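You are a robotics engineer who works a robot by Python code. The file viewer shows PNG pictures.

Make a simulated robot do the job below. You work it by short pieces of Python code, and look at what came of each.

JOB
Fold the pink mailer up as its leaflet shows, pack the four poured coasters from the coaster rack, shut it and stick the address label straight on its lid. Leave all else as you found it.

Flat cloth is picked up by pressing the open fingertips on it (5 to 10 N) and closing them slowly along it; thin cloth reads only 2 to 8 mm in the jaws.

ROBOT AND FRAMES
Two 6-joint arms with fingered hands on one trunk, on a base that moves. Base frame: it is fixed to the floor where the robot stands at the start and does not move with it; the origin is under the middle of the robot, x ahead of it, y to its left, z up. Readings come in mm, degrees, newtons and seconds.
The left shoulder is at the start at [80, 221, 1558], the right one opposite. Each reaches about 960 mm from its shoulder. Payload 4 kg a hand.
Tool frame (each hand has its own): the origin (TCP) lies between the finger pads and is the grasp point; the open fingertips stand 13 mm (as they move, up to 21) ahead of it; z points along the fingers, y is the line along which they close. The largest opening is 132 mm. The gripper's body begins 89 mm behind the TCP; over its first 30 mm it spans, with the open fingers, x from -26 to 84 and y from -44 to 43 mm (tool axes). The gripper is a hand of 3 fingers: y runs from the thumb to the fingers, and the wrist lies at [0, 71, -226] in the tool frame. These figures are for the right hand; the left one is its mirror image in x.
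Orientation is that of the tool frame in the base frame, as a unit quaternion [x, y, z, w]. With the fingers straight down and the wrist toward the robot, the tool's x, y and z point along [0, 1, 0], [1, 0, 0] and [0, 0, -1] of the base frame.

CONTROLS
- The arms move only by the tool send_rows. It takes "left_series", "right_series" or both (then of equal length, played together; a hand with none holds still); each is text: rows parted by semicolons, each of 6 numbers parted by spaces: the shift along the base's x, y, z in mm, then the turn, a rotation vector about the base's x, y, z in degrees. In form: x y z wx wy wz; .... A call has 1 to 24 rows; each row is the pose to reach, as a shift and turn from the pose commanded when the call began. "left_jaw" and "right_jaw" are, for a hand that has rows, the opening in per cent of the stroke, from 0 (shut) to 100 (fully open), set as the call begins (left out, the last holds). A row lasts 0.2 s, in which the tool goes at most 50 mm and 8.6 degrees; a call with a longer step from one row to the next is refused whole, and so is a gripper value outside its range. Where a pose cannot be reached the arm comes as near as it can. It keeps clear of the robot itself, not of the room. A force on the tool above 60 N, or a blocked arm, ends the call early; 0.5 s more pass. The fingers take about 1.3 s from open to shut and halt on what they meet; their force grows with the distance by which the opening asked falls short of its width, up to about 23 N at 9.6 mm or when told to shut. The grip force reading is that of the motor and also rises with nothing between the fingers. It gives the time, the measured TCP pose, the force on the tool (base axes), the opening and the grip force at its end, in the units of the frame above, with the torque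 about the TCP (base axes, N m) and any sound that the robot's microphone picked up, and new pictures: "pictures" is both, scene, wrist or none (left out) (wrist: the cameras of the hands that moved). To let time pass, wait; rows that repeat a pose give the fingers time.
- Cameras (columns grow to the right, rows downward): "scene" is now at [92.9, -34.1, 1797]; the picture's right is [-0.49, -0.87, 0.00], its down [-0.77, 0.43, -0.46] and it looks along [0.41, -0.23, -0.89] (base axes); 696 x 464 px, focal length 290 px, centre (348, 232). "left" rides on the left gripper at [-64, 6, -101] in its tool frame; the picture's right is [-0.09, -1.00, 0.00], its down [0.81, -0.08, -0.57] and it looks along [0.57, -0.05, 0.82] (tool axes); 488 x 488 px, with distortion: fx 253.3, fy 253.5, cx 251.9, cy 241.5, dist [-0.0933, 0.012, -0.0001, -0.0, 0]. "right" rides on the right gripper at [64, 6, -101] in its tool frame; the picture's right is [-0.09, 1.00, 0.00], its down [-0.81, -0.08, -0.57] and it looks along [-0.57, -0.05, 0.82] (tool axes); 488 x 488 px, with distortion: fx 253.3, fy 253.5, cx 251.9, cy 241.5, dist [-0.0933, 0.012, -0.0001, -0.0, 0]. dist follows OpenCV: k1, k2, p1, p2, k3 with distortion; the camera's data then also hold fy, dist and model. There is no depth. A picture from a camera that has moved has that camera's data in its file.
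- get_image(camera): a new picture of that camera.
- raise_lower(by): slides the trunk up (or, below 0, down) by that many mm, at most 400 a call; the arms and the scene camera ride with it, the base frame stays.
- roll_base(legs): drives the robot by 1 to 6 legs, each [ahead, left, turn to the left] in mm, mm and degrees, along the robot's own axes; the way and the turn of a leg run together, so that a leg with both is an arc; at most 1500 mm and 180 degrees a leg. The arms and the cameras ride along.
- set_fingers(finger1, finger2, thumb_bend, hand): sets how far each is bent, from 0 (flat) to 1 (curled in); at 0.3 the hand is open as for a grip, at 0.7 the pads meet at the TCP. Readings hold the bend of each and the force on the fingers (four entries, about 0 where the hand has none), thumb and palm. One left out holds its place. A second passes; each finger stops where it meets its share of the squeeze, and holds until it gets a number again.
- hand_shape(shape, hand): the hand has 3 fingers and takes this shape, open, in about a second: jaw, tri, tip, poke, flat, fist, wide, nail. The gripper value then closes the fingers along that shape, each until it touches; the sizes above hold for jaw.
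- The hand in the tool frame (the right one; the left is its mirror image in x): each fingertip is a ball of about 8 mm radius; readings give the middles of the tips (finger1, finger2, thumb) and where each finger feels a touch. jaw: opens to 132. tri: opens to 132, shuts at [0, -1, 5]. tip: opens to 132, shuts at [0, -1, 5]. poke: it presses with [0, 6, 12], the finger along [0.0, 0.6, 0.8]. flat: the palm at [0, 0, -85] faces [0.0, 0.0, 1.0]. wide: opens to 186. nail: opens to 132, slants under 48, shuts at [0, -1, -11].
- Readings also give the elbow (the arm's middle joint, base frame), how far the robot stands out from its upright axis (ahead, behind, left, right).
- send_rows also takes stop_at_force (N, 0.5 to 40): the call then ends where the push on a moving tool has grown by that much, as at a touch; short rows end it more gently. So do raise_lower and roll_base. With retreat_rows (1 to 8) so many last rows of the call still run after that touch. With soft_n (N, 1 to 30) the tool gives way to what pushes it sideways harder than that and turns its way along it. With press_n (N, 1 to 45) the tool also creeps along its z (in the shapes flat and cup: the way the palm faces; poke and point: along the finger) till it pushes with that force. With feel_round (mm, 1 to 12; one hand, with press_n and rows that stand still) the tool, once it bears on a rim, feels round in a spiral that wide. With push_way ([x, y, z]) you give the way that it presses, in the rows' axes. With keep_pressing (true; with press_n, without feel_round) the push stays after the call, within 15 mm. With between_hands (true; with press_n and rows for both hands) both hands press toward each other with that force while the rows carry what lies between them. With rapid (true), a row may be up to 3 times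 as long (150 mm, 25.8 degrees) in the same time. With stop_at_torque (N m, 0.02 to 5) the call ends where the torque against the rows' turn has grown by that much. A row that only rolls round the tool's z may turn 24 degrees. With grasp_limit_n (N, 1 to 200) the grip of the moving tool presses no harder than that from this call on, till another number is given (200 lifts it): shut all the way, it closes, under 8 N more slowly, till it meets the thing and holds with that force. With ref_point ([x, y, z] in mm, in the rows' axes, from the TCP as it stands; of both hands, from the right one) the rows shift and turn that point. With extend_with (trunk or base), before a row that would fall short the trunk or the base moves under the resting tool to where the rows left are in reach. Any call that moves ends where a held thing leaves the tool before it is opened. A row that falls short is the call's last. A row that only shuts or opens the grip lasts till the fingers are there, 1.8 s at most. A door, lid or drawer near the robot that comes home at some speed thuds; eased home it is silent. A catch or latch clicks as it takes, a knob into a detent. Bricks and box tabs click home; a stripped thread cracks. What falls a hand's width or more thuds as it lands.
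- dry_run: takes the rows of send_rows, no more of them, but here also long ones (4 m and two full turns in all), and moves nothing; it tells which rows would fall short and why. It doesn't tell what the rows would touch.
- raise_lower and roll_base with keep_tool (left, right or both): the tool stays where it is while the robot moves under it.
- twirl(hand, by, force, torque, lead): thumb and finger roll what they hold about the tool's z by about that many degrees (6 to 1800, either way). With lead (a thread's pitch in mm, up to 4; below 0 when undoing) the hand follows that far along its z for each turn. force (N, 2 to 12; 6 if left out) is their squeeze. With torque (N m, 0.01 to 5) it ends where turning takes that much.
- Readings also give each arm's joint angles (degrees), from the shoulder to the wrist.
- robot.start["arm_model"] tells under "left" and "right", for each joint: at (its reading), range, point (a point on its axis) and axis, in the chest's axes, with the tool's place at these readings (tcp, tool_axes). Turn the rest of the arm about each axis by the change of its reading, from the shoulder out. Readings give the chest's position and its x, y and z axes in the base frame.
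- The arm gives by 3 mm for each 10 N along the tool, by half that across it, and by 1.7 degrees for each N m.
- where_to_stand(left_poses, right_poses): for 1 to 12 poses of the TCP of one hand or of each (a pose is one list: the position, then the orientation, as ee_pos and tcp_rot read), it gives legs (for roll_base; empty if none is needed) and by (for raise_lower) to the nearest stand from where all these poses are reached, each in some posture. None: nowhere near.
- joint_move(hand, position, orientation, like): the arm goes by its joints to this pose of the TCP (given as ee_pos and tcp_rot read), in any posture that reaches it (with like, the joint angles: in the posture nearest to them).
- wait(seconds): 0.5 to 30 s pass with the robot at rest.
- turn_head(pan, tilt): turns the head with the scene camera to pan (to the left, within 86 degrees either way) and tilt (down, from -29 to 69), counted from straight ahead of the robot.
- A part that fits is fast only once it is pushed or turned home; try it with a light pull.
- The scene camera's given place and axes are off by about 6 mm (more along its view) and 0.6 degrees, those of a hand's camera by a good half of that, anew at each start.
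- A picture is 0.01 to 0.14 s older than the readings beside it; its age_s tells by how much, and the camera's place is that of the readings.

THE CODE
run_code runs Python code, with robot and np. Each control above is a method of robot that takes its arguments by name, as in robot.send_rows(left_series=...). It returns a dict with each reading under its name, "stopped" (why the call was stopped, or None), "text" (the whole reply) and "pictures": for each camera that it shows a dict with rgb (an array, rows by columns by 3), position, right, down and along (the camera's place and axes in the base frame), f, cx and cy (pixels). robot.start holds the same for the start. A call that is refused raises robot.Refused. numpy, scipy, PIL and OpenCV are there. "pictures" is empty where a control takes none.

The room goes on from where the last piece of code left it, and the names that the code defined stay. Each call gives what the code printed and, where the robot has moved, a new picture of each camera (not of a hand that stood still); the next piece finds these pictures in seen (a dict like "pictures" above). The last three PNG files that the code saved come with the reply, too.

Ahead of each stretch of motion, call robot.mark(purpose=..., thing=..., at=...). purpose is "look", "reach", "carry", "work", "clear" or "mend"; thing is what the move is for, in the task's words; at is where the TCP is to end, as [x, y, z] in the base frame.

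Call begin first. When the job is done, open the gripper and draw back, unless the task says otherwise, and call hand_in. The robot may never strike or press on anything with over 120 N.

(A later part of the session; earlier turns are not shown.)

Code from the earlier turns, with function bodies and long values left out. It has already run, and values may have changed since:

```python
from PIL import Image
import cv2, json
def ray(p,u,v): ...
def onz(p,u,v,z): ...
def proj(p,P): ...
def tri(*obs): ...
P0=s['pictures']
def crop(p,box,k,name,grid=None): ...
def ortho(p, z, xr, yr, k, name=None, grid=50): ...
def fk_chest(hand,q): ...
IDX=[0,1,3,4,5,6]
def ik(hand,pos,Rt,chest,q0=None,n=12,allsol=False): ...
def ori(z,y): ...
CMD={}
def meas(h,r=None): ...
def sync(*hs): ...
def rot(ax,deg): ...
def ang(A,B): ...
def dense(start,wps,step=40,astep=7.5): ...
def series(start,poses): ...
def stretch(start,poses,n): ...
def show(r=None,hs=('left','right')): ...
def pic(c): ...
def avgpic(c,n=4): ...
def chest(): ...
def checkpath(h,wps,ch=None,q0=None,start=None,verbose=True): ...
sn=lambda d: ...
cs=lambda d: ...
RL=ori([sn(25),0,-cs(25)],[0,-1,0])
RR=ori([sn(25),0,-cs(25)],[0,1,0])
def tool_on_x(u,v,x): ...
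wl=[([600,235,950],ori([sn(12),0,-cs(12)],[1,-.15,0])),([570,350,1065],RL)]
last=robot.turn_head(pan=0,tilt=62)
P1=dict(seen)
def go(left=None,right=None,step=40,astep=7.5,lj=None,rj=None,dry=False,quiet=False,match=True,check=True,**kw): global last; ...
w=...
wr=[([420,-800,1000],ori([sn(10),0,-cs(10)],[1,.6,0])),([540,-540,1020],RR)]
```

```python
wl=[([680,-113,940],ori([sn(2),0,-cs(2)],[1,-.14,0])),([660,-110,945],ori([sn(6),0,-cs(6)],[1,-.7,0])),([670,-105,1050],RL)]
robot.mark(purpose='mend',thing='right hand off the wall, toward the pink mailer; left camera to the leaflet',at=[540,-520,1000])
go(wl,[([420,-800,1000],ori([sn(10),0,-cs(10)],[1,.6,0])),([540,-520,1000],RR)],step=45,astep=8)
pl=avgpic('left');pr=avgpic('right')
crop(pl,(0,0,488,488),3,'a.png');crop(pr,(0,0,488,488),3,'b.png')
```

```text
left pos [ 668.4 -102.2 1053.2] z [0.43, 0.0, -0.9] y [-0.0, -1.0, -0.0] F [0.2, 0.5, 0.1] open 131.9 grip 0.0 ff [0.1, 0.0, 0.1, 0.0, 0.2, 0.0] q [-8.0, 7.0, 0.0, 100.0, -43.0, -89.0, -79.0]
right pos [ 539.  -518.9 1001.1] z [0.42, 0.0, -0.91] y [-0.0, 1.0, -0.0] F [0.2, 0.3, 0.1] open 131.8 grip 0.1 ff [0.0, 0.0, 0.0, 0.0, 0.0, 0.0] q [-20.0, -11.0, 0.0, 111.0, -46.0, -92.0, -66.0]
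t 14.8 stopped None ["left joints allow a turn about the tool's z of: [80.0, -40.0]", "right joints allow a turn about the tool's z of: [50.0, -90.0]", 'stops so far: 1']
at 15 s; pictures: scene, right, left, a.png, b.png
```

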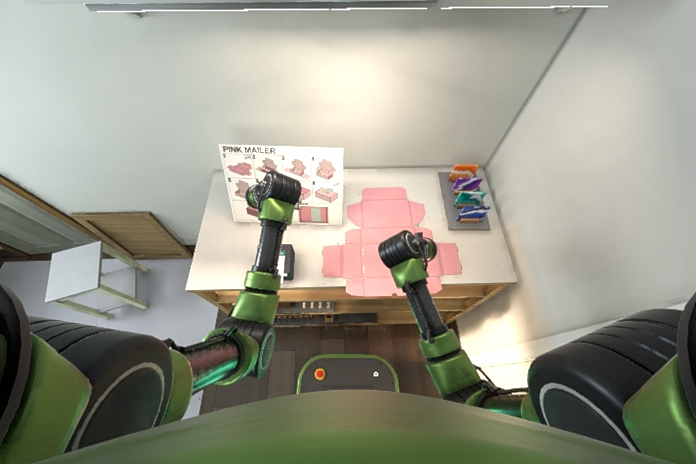

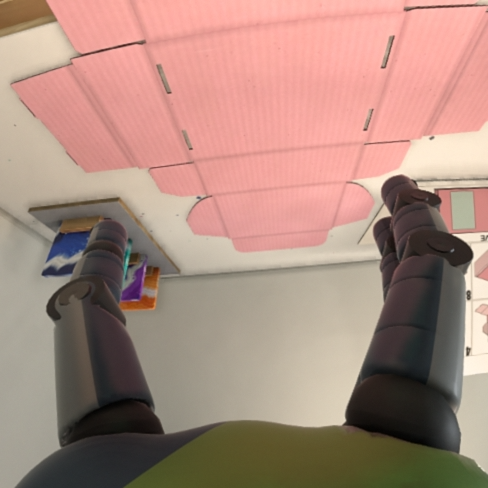

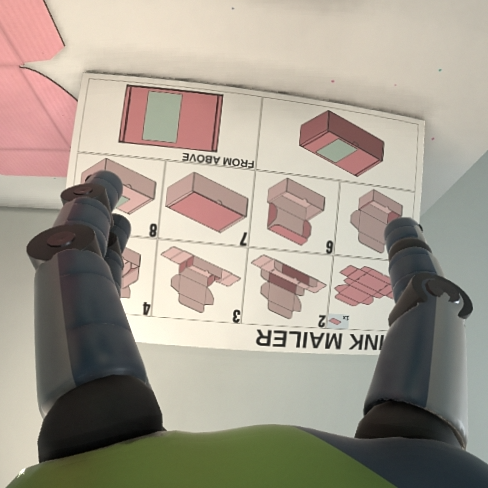

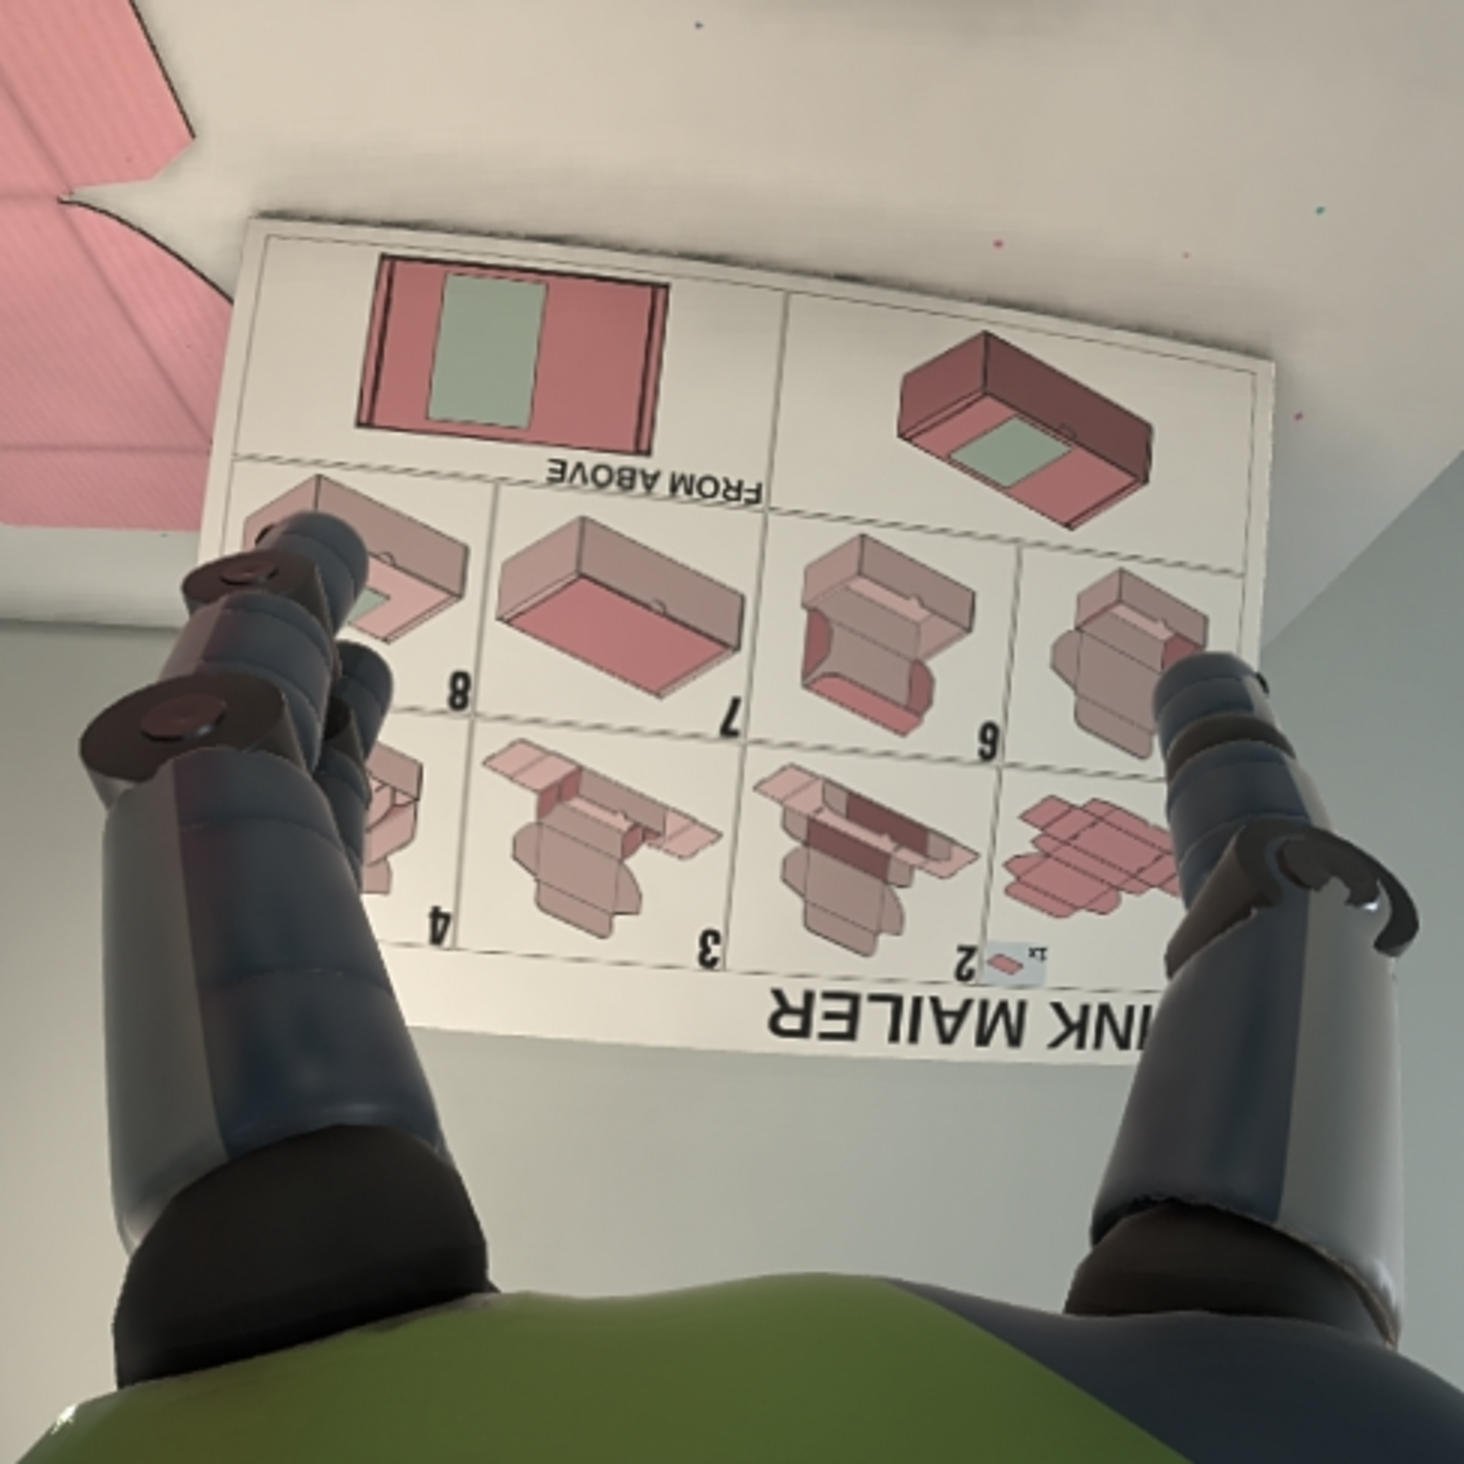

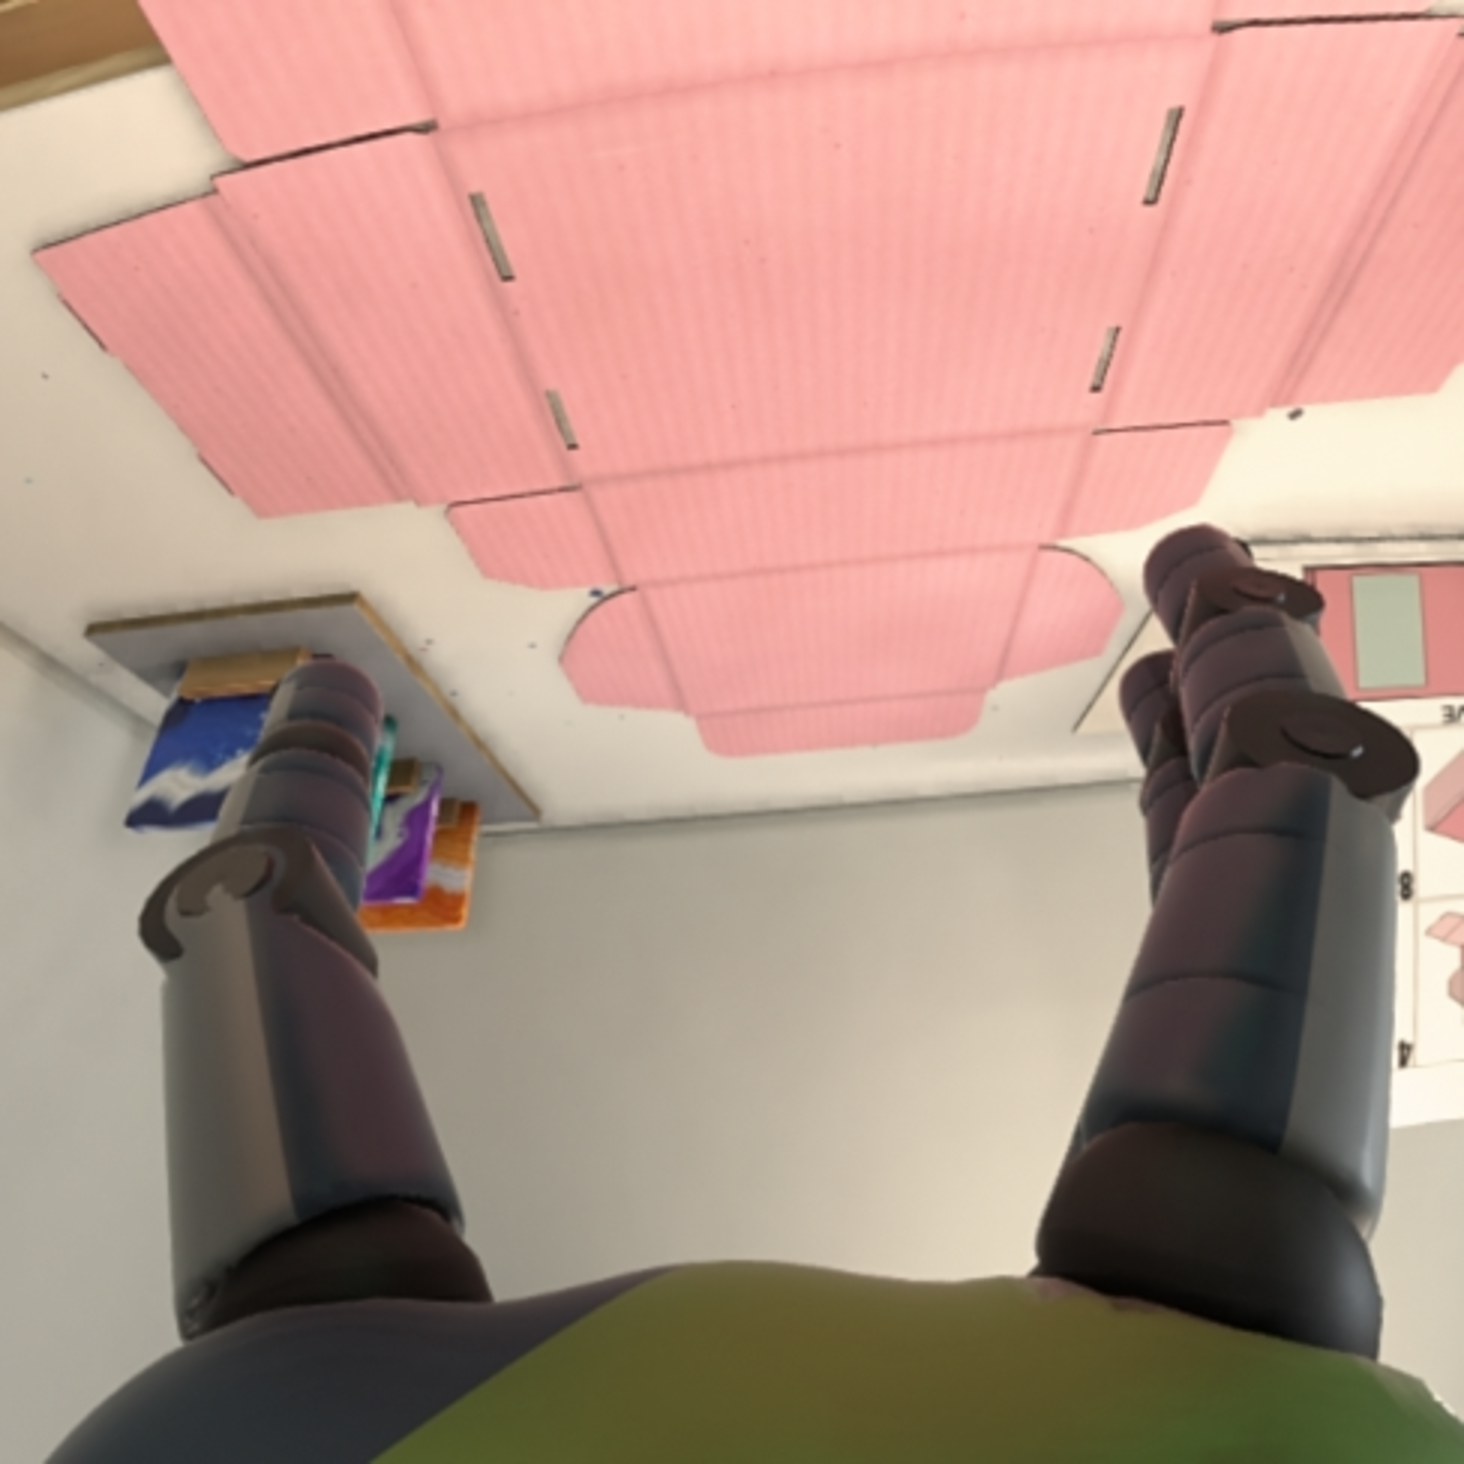

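```python
P2=dict(left=pl,right=pr,scene=seen['scene'])
def planeview(p,O,A,B,ar,br,k,name):
    # image right=A, image up=B
    W=int((ar[1]-ar[0])*k);H=int((br[1]-br[0])*k)
    a=ar[0]+(np.arange(W)+.5)/k;b=br[1]-(np.arange(H)+.5)/k
    Bm,Am=np.meshgrid(b,a,indexing='ij')
    X=np.array(O)+Am.reshape(-1,1)*np.array(A)+Bm.reshape(-1,1)*np.array(B)
    uv=proj(p,X).astype(np.float32)
    Image.fromarray(cv2.remap(p['rgb'],uv[:,0].reshape(H,W),uv[:,1].reshape(H,W),cv2.INTER_LANCZOS4)).save(name)
A=np.array([-19,-420,0.]);A/=np.linalg.norm(A);B=np.array([155,-7,250.]);B/=np.linalg.norm(B)
planeview(pl,[737,107,822],A,B,(-10,440),(-10,310),3.6,'a.png')
ortho(pr,822,(470,930),(-760,-220),2.8,'b.png',grid=20)
```

```text
at 15 s; pictures: a.png, b.png
```

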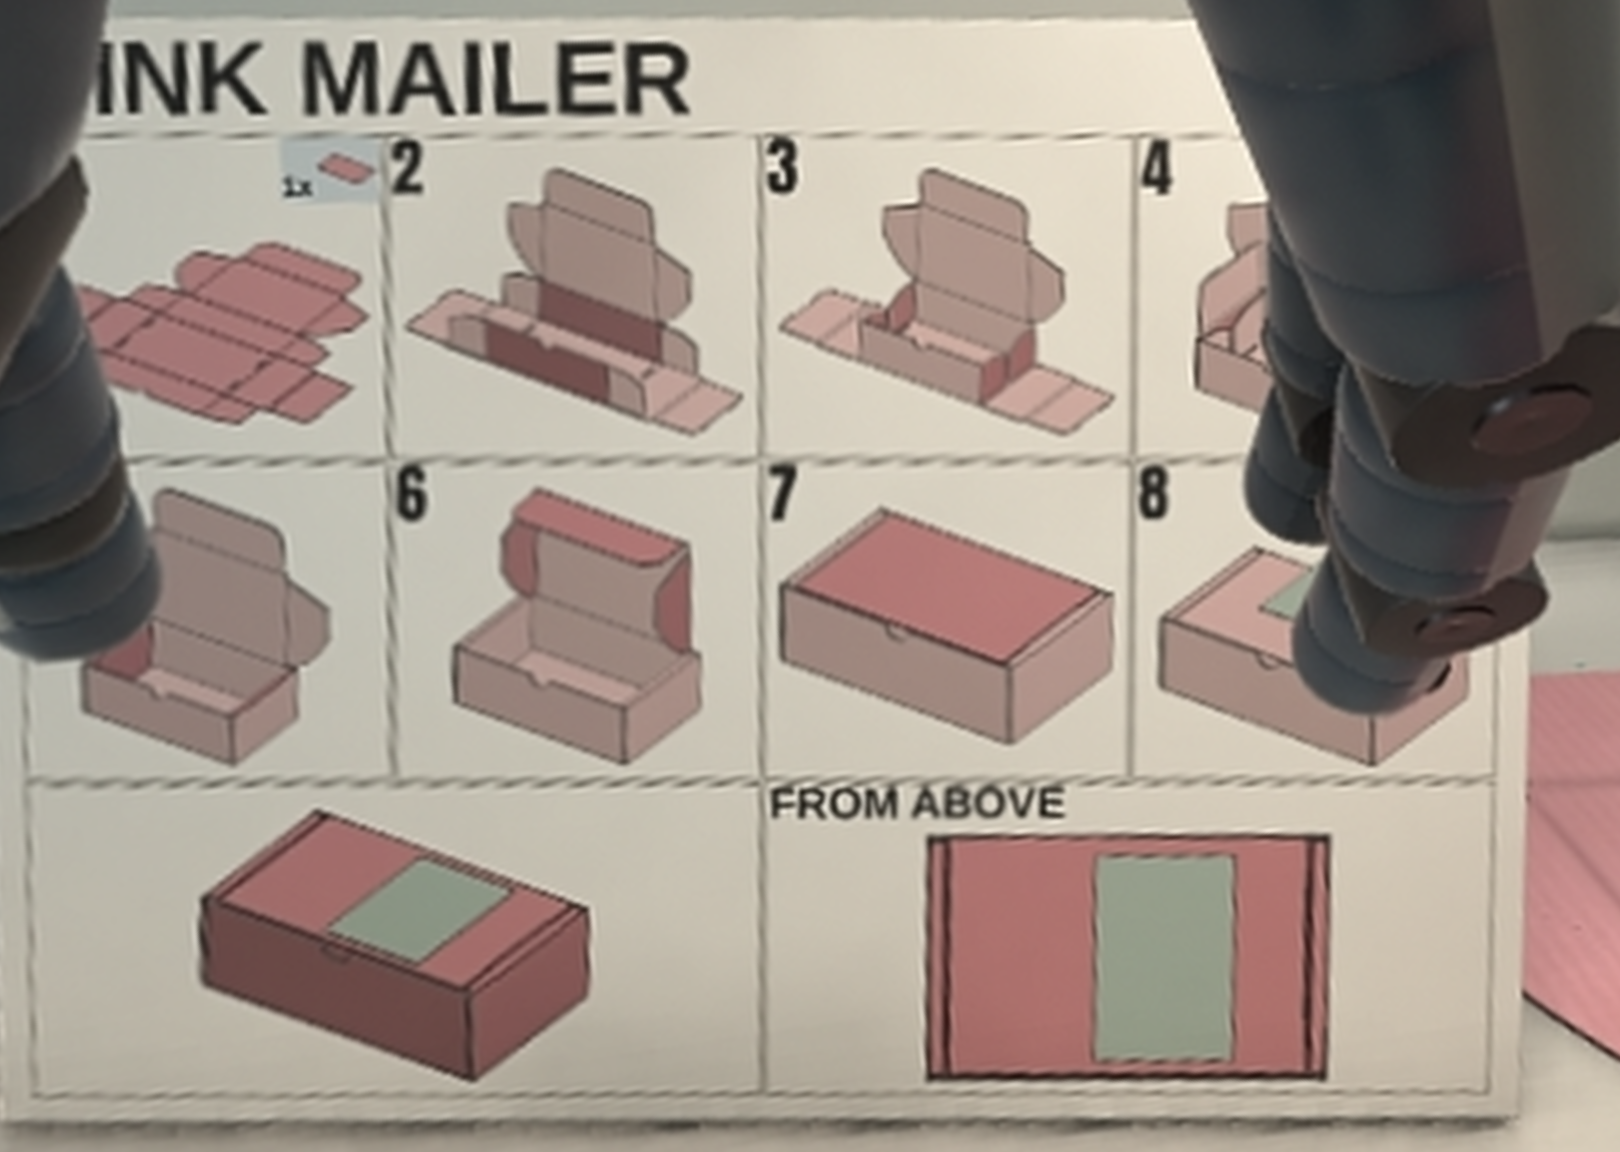

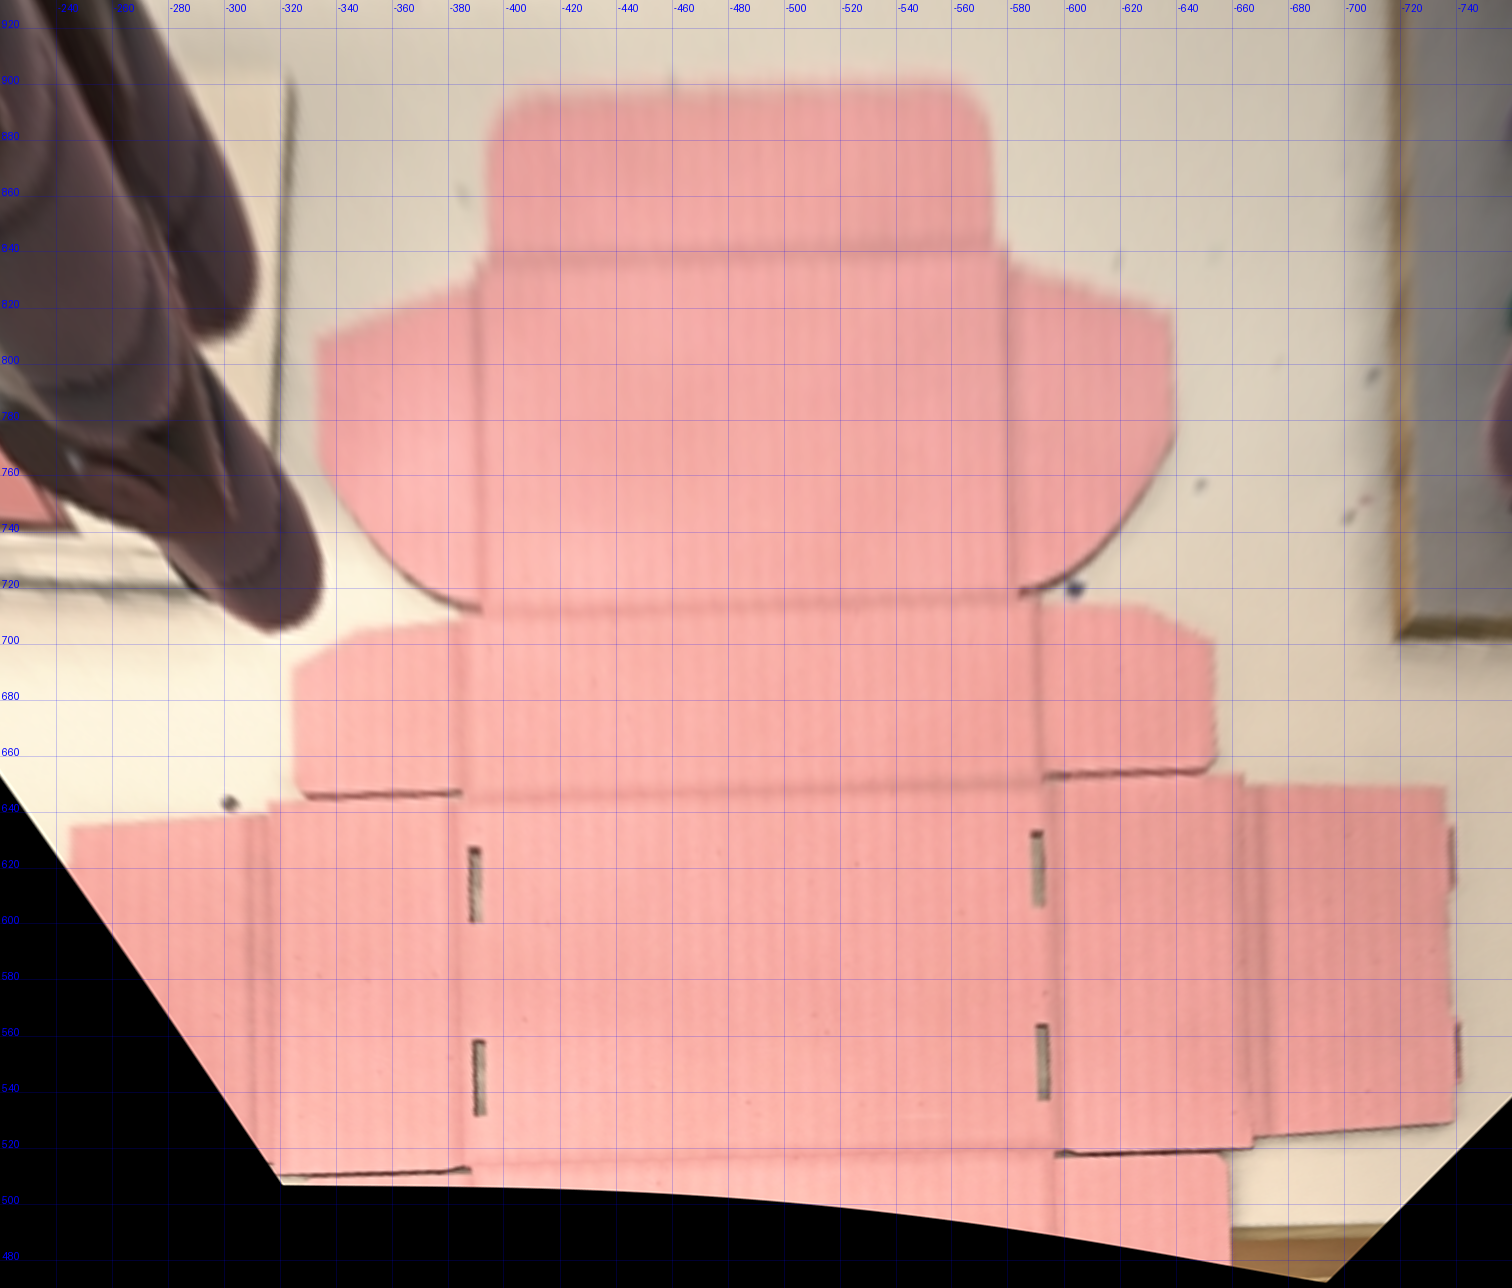

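```python
def famA(h,fwd=0,inw=0,yaw=0):
    """fingers inward, camera on robot side; fwd: tilt of z toward +x; inw: tilt of z toward the box side; yaw about world z (positive: z-tilt turns toward robot for both hands)"""
    sg=1 if h=='right' else -1
    return rot([0,0,1],sg*yaw)@rot([0,1,0],-fwd)@rot([1,0,0],sg*inw)@ori([0,0,-1],[0,sg,0])
tests=[('right',[560,-510,826],famA('right',40)),('right',[470,-510,826],famA('right',40)),('right',[400,-500,805],famA('right',45)),
('right',[450,-650,857],famA('right',0,45)),('right',[600,-650,857],famA('right',0,45)),('right',[450,-640,810],famA('right',45)),('right',[520,-560,930],famA('right')),('right',[520,-590,850],famA('right')),
('left',[690,-340,832],famA('left',0,40)),('left',[600,-400,870],famA('left',0,40,30)),('left',[450,-340,857],famA('left',0,45)),('left',[450,-340,810],famA('left',45)),('left',[520,-420,930],famA('left')),('left',[530,-450,826],famA('left',0,20))]
for ch in ([81,-330,1558],[81,-330,1458],[20,-430,1500]):
    print(ch)
    for h,p_,Rm in tests:
        e,q=ik(h,p_,Rm,ch,q0=last[h+'_joint angles']); print(' ',h,p_,round(e,1),q.round()[IDX])
print(chest())
```

```text
[81, -330, 1558]
  right [560, -510, 826] 0.0 [-23.  -8.  72. -60. -64. -23.]
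  right [470, -510, 826] 0.0 [-34. -19.  81. -58. -71. -16.]
  right [400, -500, 805] 0.0 [-56. -22.  76. -55. -82.   6.]
  right [450, -650, 857] 0.0 [  36.   -0.   77.    4.  -79. -127.]
  right [600, -650, 857] 0.0 [  25.   24.   43.    5.  -70. -117.]
  right [450, -640, 810] 0.0 [  8. -24.  78. -83. -34. -16.]
  right [520, -560, 930] 0.0 [ -9.  -2.  94. -40. -98. -84.]
  right [520, -590, 850] 0.0 [ -5.  -0.  78. -40. -84. -79.]
  left [690, -340, 832] 22.1 [-15.  41.  12.  -2. -50. -72.]
  left [600, -400, 870] 0.0 [-24.  33.  32.   0. -65. -96.]
  left [450, -340, 857] 0.0 [-23.  -7.  84.   5. -75. -68.]
  left [450, -340, 810] 0.0 [-66.   4.  53. -49. -91.   8.]
  left [520, -420, 930] 0.0 [ -47.   25.   58.  -28. -112.  -47.]
  left [530, -450, 826] 0.0 [-42.  27.  38. -15. -79. -44.]
[81, -330, 1458]
  right [560, -510, 826] 0.0 [-23. -14.  96. -55. -74. -39.]
  right [470, -510, 826] 0.0 [-34. -26. 104. -55. -80. -30.]
  right [400, -500, 805] 0.0 [-56. -31. 101. -54. -91.  -7.]
  right [450, -650, 857] 0.0 [  36.   -3.   97.    4.  -97. -125.]
  right [600, -650, 857] 0.0 [  25.   17.   71.    5.  -91. -115.]
  right [450, -640, 810] 0.0 [  8. -33. 103. -62. -39. -41.]
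  right [520, -560, 930] 0.0 [  -9.   -1.  110.  -42. -110.  -95.]
  right [520, -590, 850] 0.0 [ -5.  -3.  98. -40. -97. -90.]
  left [690, -340, 832] 0.0 [-15.  30.  48.  -0. -79. -75.]
  left [600, -400, 870] 0.0 [-24.  25.  64.   0. -89. -96.]
  left [450, -340, 857] 0.0 [-23. -10. 104.   5. -92. -67.]
  left [450, -340, 810] 0.0 [ -66.   -5.   82.  -51. -104.   -7.]
  left [520, -420, 930] 47.9 [ -46.   18.   81.  -33. -115.  -59.]
  left [530, -450, 826] 0.0 [ -42.   19.   68.  -15. -101.  -49.]
[20, -430, 1500]
  right [560, -510, 826] 0.0 [-34.   4.  70. -56. -78. -27.]
  right [470, -510, 826] 0.0 [-43.  -7.  82. -54. -85. -22.]
  right [400, -500, 805] 0.0 [-57. -12.  80. -53. -92.  -6.]
  right [450, -650, 857] 0.0 [  17.   -1.   88.    5.  -88. -107.]
  right [600, -650, 857] 0.0 [  12.   24.   54.    5.  -79. -103.]
  right [450, -640, 810] 0.0 [-23. -20.  87. -63. -64. -22.]
  right [520, -560, 930] 0.0 [ -21.   11.   88.  -40. -110.  -80.]
  right [520, -590, 850] 0.0 [-17.  10.  75. -38. -98. -74.]
  left [690, -340, 832] 18.2 [ -4.  46.  12.  -1. -56. -84.]
  left [600, -400, 870] 0.0 [ -12.   33.   43.   -0.  -76. -108.]
  left [450, -340, 857] 0.0 [ -4.  -4.  90.   5. -86. -87.]
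  left [450, -340, 810] 0.0 [-46. -10.  79. -57. -84. -12.]
  left [520, -420, 930] 1.1 [ -34.   20.   75.  -36. -115.  -66.]
  left [530, -450, 826] 0.0 [-28.  19.  60. -18. -90. -60.]
[  74.6 -333.5 1559. ]
at 15 s; pictures: none, as the robot has not moved
```

```python
robot.mark(purpose='reach',thing='pink mailer',at=[529,-659,1001])
last=robot.roll_base(legs=[[-10,-140,0]]); sync(); print(last['robot x, y, heading'],last['stands out'],last['stopped'])
last=robot.hand_shape(shape='poke',hand='right')
last=robot.hand_shape(shape='poke',hand='left')
print(last['text'])
```

```text
[62.7, -471.9, 0.0] [621.0, 290.0, 318.0, 311.0] None
clock: 20.3
left_ee_pos: [658.8, -243.0, 1052.8]
left_tcp_rot: [0.976, -0.003, 0.217, 0.0]
left_force: [-0.5, 0.4, 0.5]
left_moment: [-0.01, -0.03, 0.03]
left_opening: 0.0
left_grip_force: 0.0
left_shape: poke
left_bend: [0.75, 0.75, 0.73]
left_finger forces: [0.1, 0.1, 0.0, 0.0, 0.0, 0.0]
left_fingertips: [[-11.1, 14.2, -21.8], [12.2, 14.1, -21.3], [-0.3, 25.9, -12.4]]
left_joint angles: [-8.2, 7.4, 0.0, 100.1, -43.0, -89.2, -79.3]
left_elbow: [223.9, -263.3, 1190.5]
right_ee_pos: [528.7, -658.6, 999.1]
right_tcp_rot: [0.001, 0.976, 0.0, 0.216]
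right_force: [0.6, -0.9, -0.5]
right_moment: [-0.01, -0.03, 0.0]
right_opening: 0.0
right_grip_force: 0.0
right_shape: poke
right_bend: [0.75, 0.75, 0.76]
right_finger forces: [0.0, 0.0, 0.0, 0.0, 0.0, 0.0]
right_fingertips: [[11.8, 14.1, -21.5], [-11.6, 14.0, -21.6], [-0.5, 27.0, -14.0]]
right_joint angles: [-20.1, -11.0, 0.0, 111.1, -45.7, -92.1, -65.8]
right_elbow: [106.1, -703.6, 1182.5]
trunk travel left (down, up): [-811.0, 29.0]
robot x, y, heading: [62.7, -472.0, 0.0]
stands out: [612.0, 290.0, 302.0, 313.0]
chest position: [65.1, -471.6, 1558.9]
chest axes: [[1.0, -0.0022, -0.0018], [0.0022, 1.0, 0.0], [0.0018, 0.0, 1.0]]
head pan, tilt: [-0.1, 61.9]
stops so far: 1
at 20 s; pictures: scene, right, left
```

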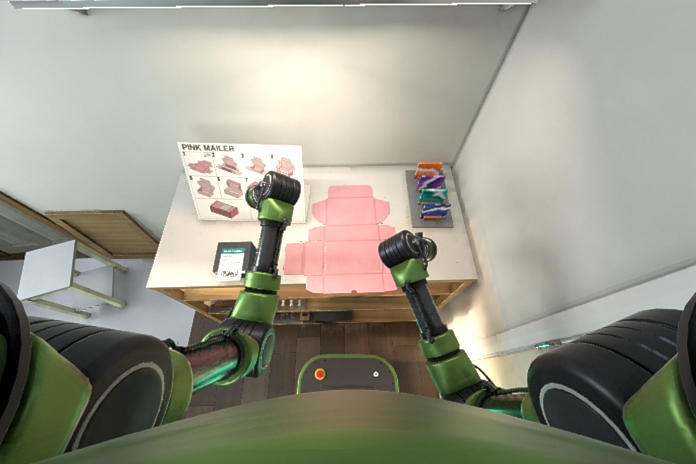

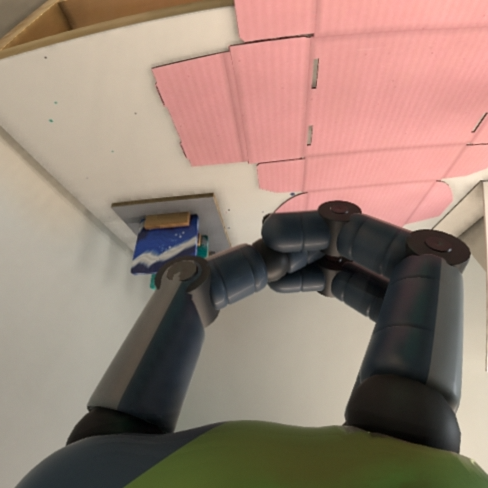

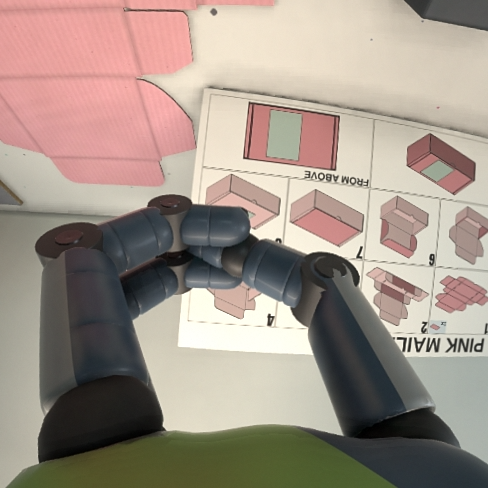

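```python
r=robot.get_image(camera='right'); print(r.keys()); print(r['text'][:1500])
crop(r['pictures']['right'],(50,150,488,488),3,'a.png',20)
```

```text
dict_keys(['stopped', 'text', 'taken', 'pictures'])
taken
at 20 s; pictures: a.png
```

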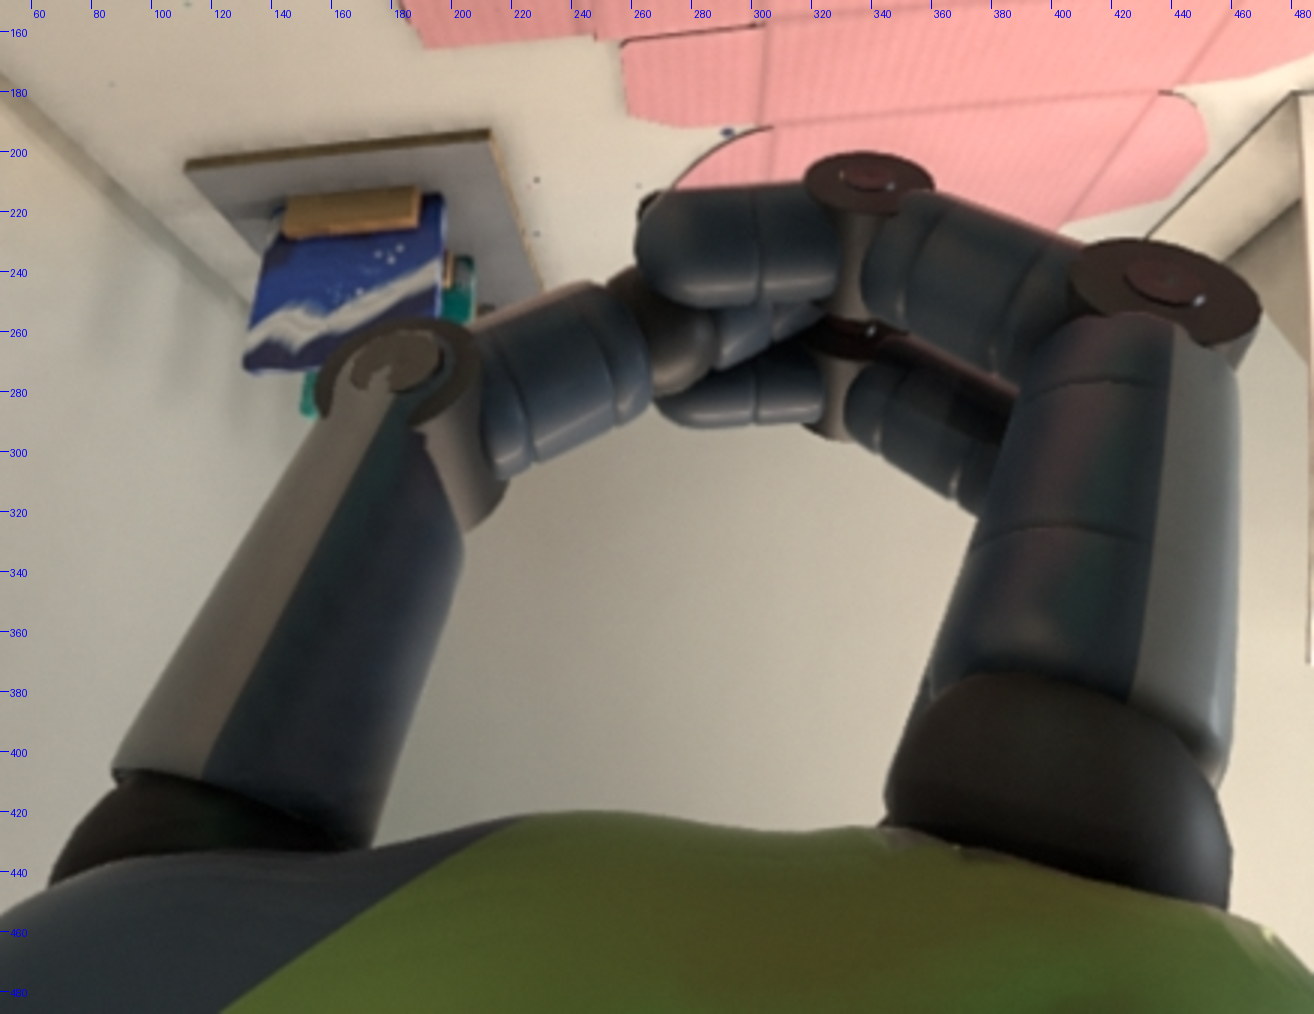

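```python
P3=dict(right=avgpic('right'),left=avgpic('left'),scene=avgpic('scene'))
a=ortho(P2['right'],822,(480,740),(-760,-360),2.0,None,grid=20);b=ortho(P3['right'],822,(480,740),(-760,-360),2.0,None,grid=20)
im=Image.new('RGB',(1600,520));im.paste(a,(0,0));im.paste(b,(800,0));im.save('a.png')
def zscan(pa,pb,xr,yr,zs):
    out=[]
    for z in zs:
        A=np.array(ortho(pa,z,xr,yr,2,None,0).convert('L'),np.float32);B=np.array(ortho(pb,z,xr,yr,2,None,0).convert('L'),np.float32)
        A=cv2.GaussianBlur(A,(0,0),1.5)-cv2.GaussianBlur(A,(0,0),10);B=cv2.GaussianBlur(B,(0,0),1.5)-cv2.GaussianBlur(B,(0,0),10)
        w=cv2.createHanningWindow(A.shape[::-1],cv2.CV_32F)
        res=cv2.matchTemplate(A,B[24:-24,24:-24],cv2.TM_CCOEFF_NORMED);_,mx,_,loc=cv2.minMaxLoc(res)
        out.append((z,(loc[0]-24)/2,(loc[1]-24)/2,round(mx,2)))
    return out
print(zscan(P2['right'],P3['right'],(510,690),(-680,-560),[810,815,820,825,830]))
ortho(P3['left'],822,(560,930),(-480,-60),2.5,'b.png',grid=20)
ortho(P3['scene'],822,(400,1000),(-950,0),1.6,'c.png')
```

```text
[(810, 5.5, -0.5, 0.92), (815, 2.5, -0.5, 0.9), (820, -0.5, -1.0, 0.9), (825, -3.0, -1.0, 0.89), (830, -6.0, -1.0, 0.89)]
at 20 s; pictures: a.png, b.png, c.png
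```

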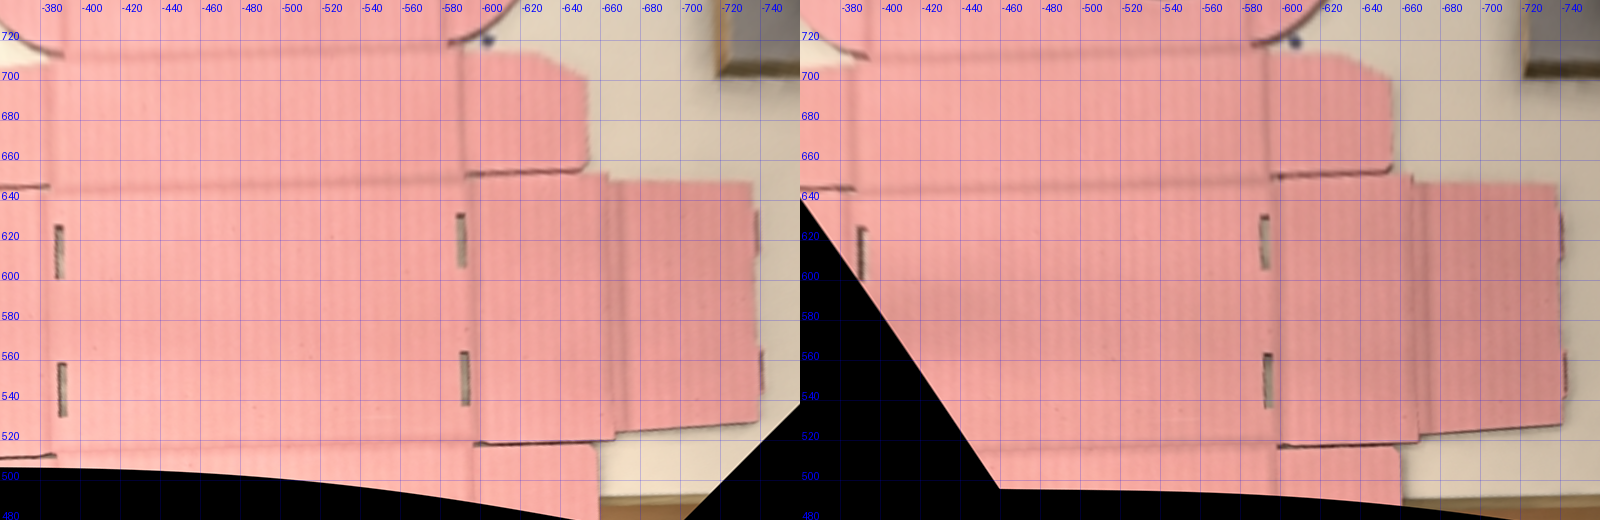

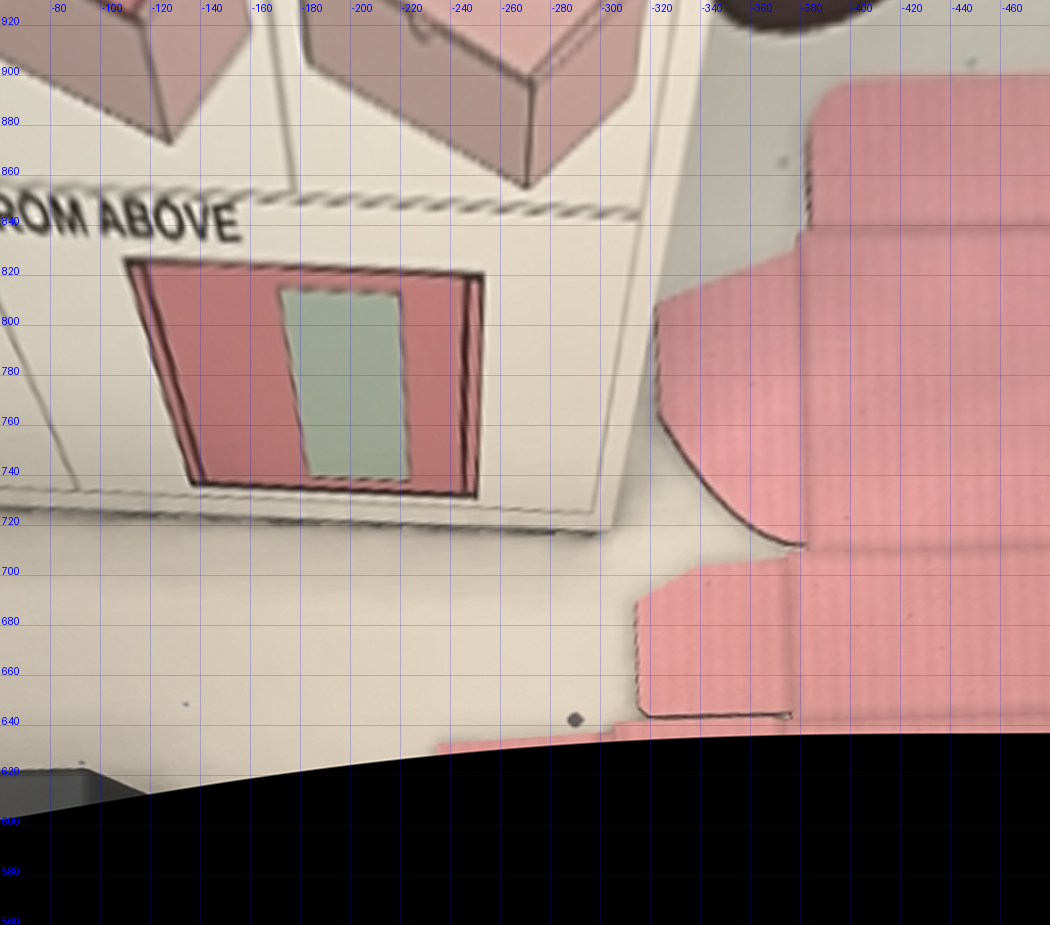

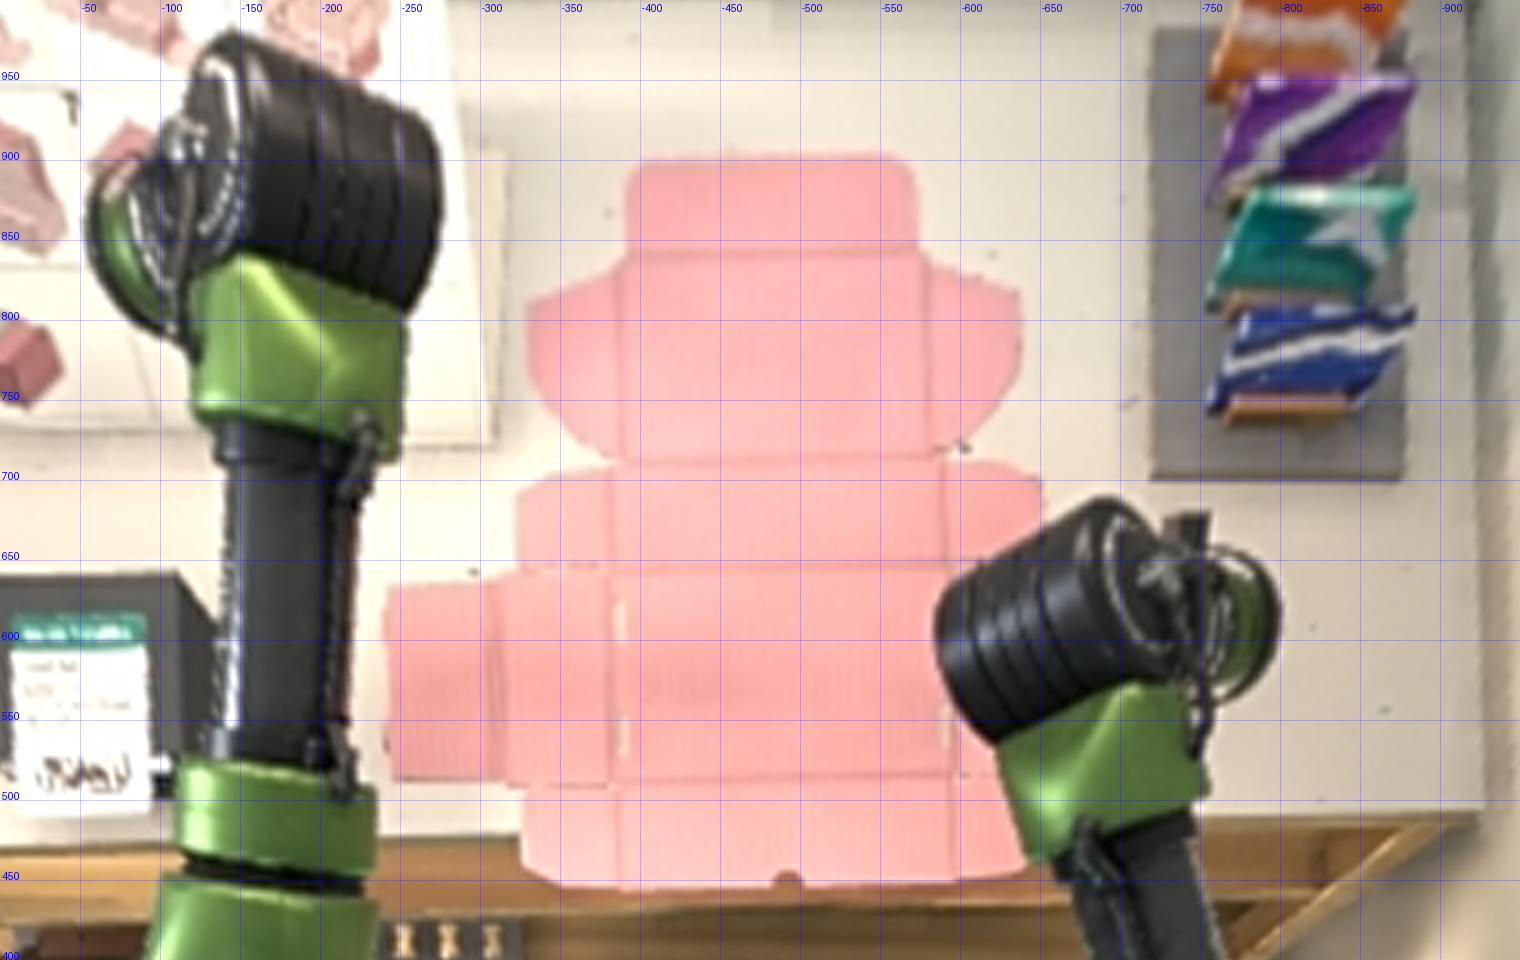

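```python
def at(pt,Rm,tool): return (np.array(pt,float)-Rm@np.array(tool,float),Rm)
def tips(h,r=None):
    r=r or last; p,Rm=meas(h,r); return np.array([p+Rm@np.array(t) for t in r[h+'_fingertips']])
LOG=[]
def keep(tag,cams=('left','right','scene'),n=3):
    d={c:avgpic(c,n) for c in cams}; d['tag']=tag; d['r']=last; LOG.append(d); return d
robot.mark(purpose='reach',thing='pink mailer floor',at=[533,-496,840])
last=robot.hand_shape(shape='jaw',hand='right'); last=robot.hand_shape(shape='jaw',hand='left'); sync()
RP=famA('right',40); TR=[12,8,5]
RLw=famA('left',0,42)
go([([675,-285,885],RLw)],[at([528,-488,870],RP,TR),at([528,-488,843],RP,TR)+(20,)],lj=25,rj=0)
print(last['right_fingertips'],last['left_fingertips'],last['right_bend'],last['left_bend']); print(tips('right'))
d=keep('hover1'); crop(d['right'],(0,0,488,488),2.5,'a.png',20); crop(d['left'],(0,0,488,488),2.5,'b.png',20)
```

```text
left pos [ 675.5 -286.3  885.5] z [0.0, -0.67, -0.74] y [-0.0, -0.74, 0.67] F [0.1, -0.3, 0.2] open 32.6 grip 0.0 ff [0.0, 0.1, 0.0, 0.0, 0.0, 0.0] q [7.0, 32.0, 0.0, 38.0, 2.0, -69.0, -98.0]
right pos [ 533.3 -495.4  855.6] z [0.64, -0.0, -0.77] y [0.0, 1.0, 0.0] F [0.5, -0.3, 0.0] open 57.4 grip 0.2 ff [0.0, 0.1, 0.1, 0.1, 0.0, 0.0] q [-48.0, 3.0, 0.0, 66.0, -53.0, -86.0, -15.0]
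t 25.2 stopped None ["left joints allow a turn about the tool's z of: [60.0, -10.0]", "right joints allow a turn about the tool's z of: [200.0, -130.0]", 'stops so far: 1']
[[11.9, 35.1, 5.3], [-11.5, 34.9, 4.4], [0.3, -39.2, 4.8]] [[-12.2, 23.5, 4.0], [12.1, 24.1, 4.4], [0.3, -24.6, 3.9]] [0.54, 0.54, 0.52] [0.6, 0.6, 0.61]
[[ 527.6 -460.3  843.9]
 [ 545.  -460.5  859.6]
 [ 536.1 -534.6  851.7]]
at 27 s; pictures: scene, right, left, a.png, b.png
```

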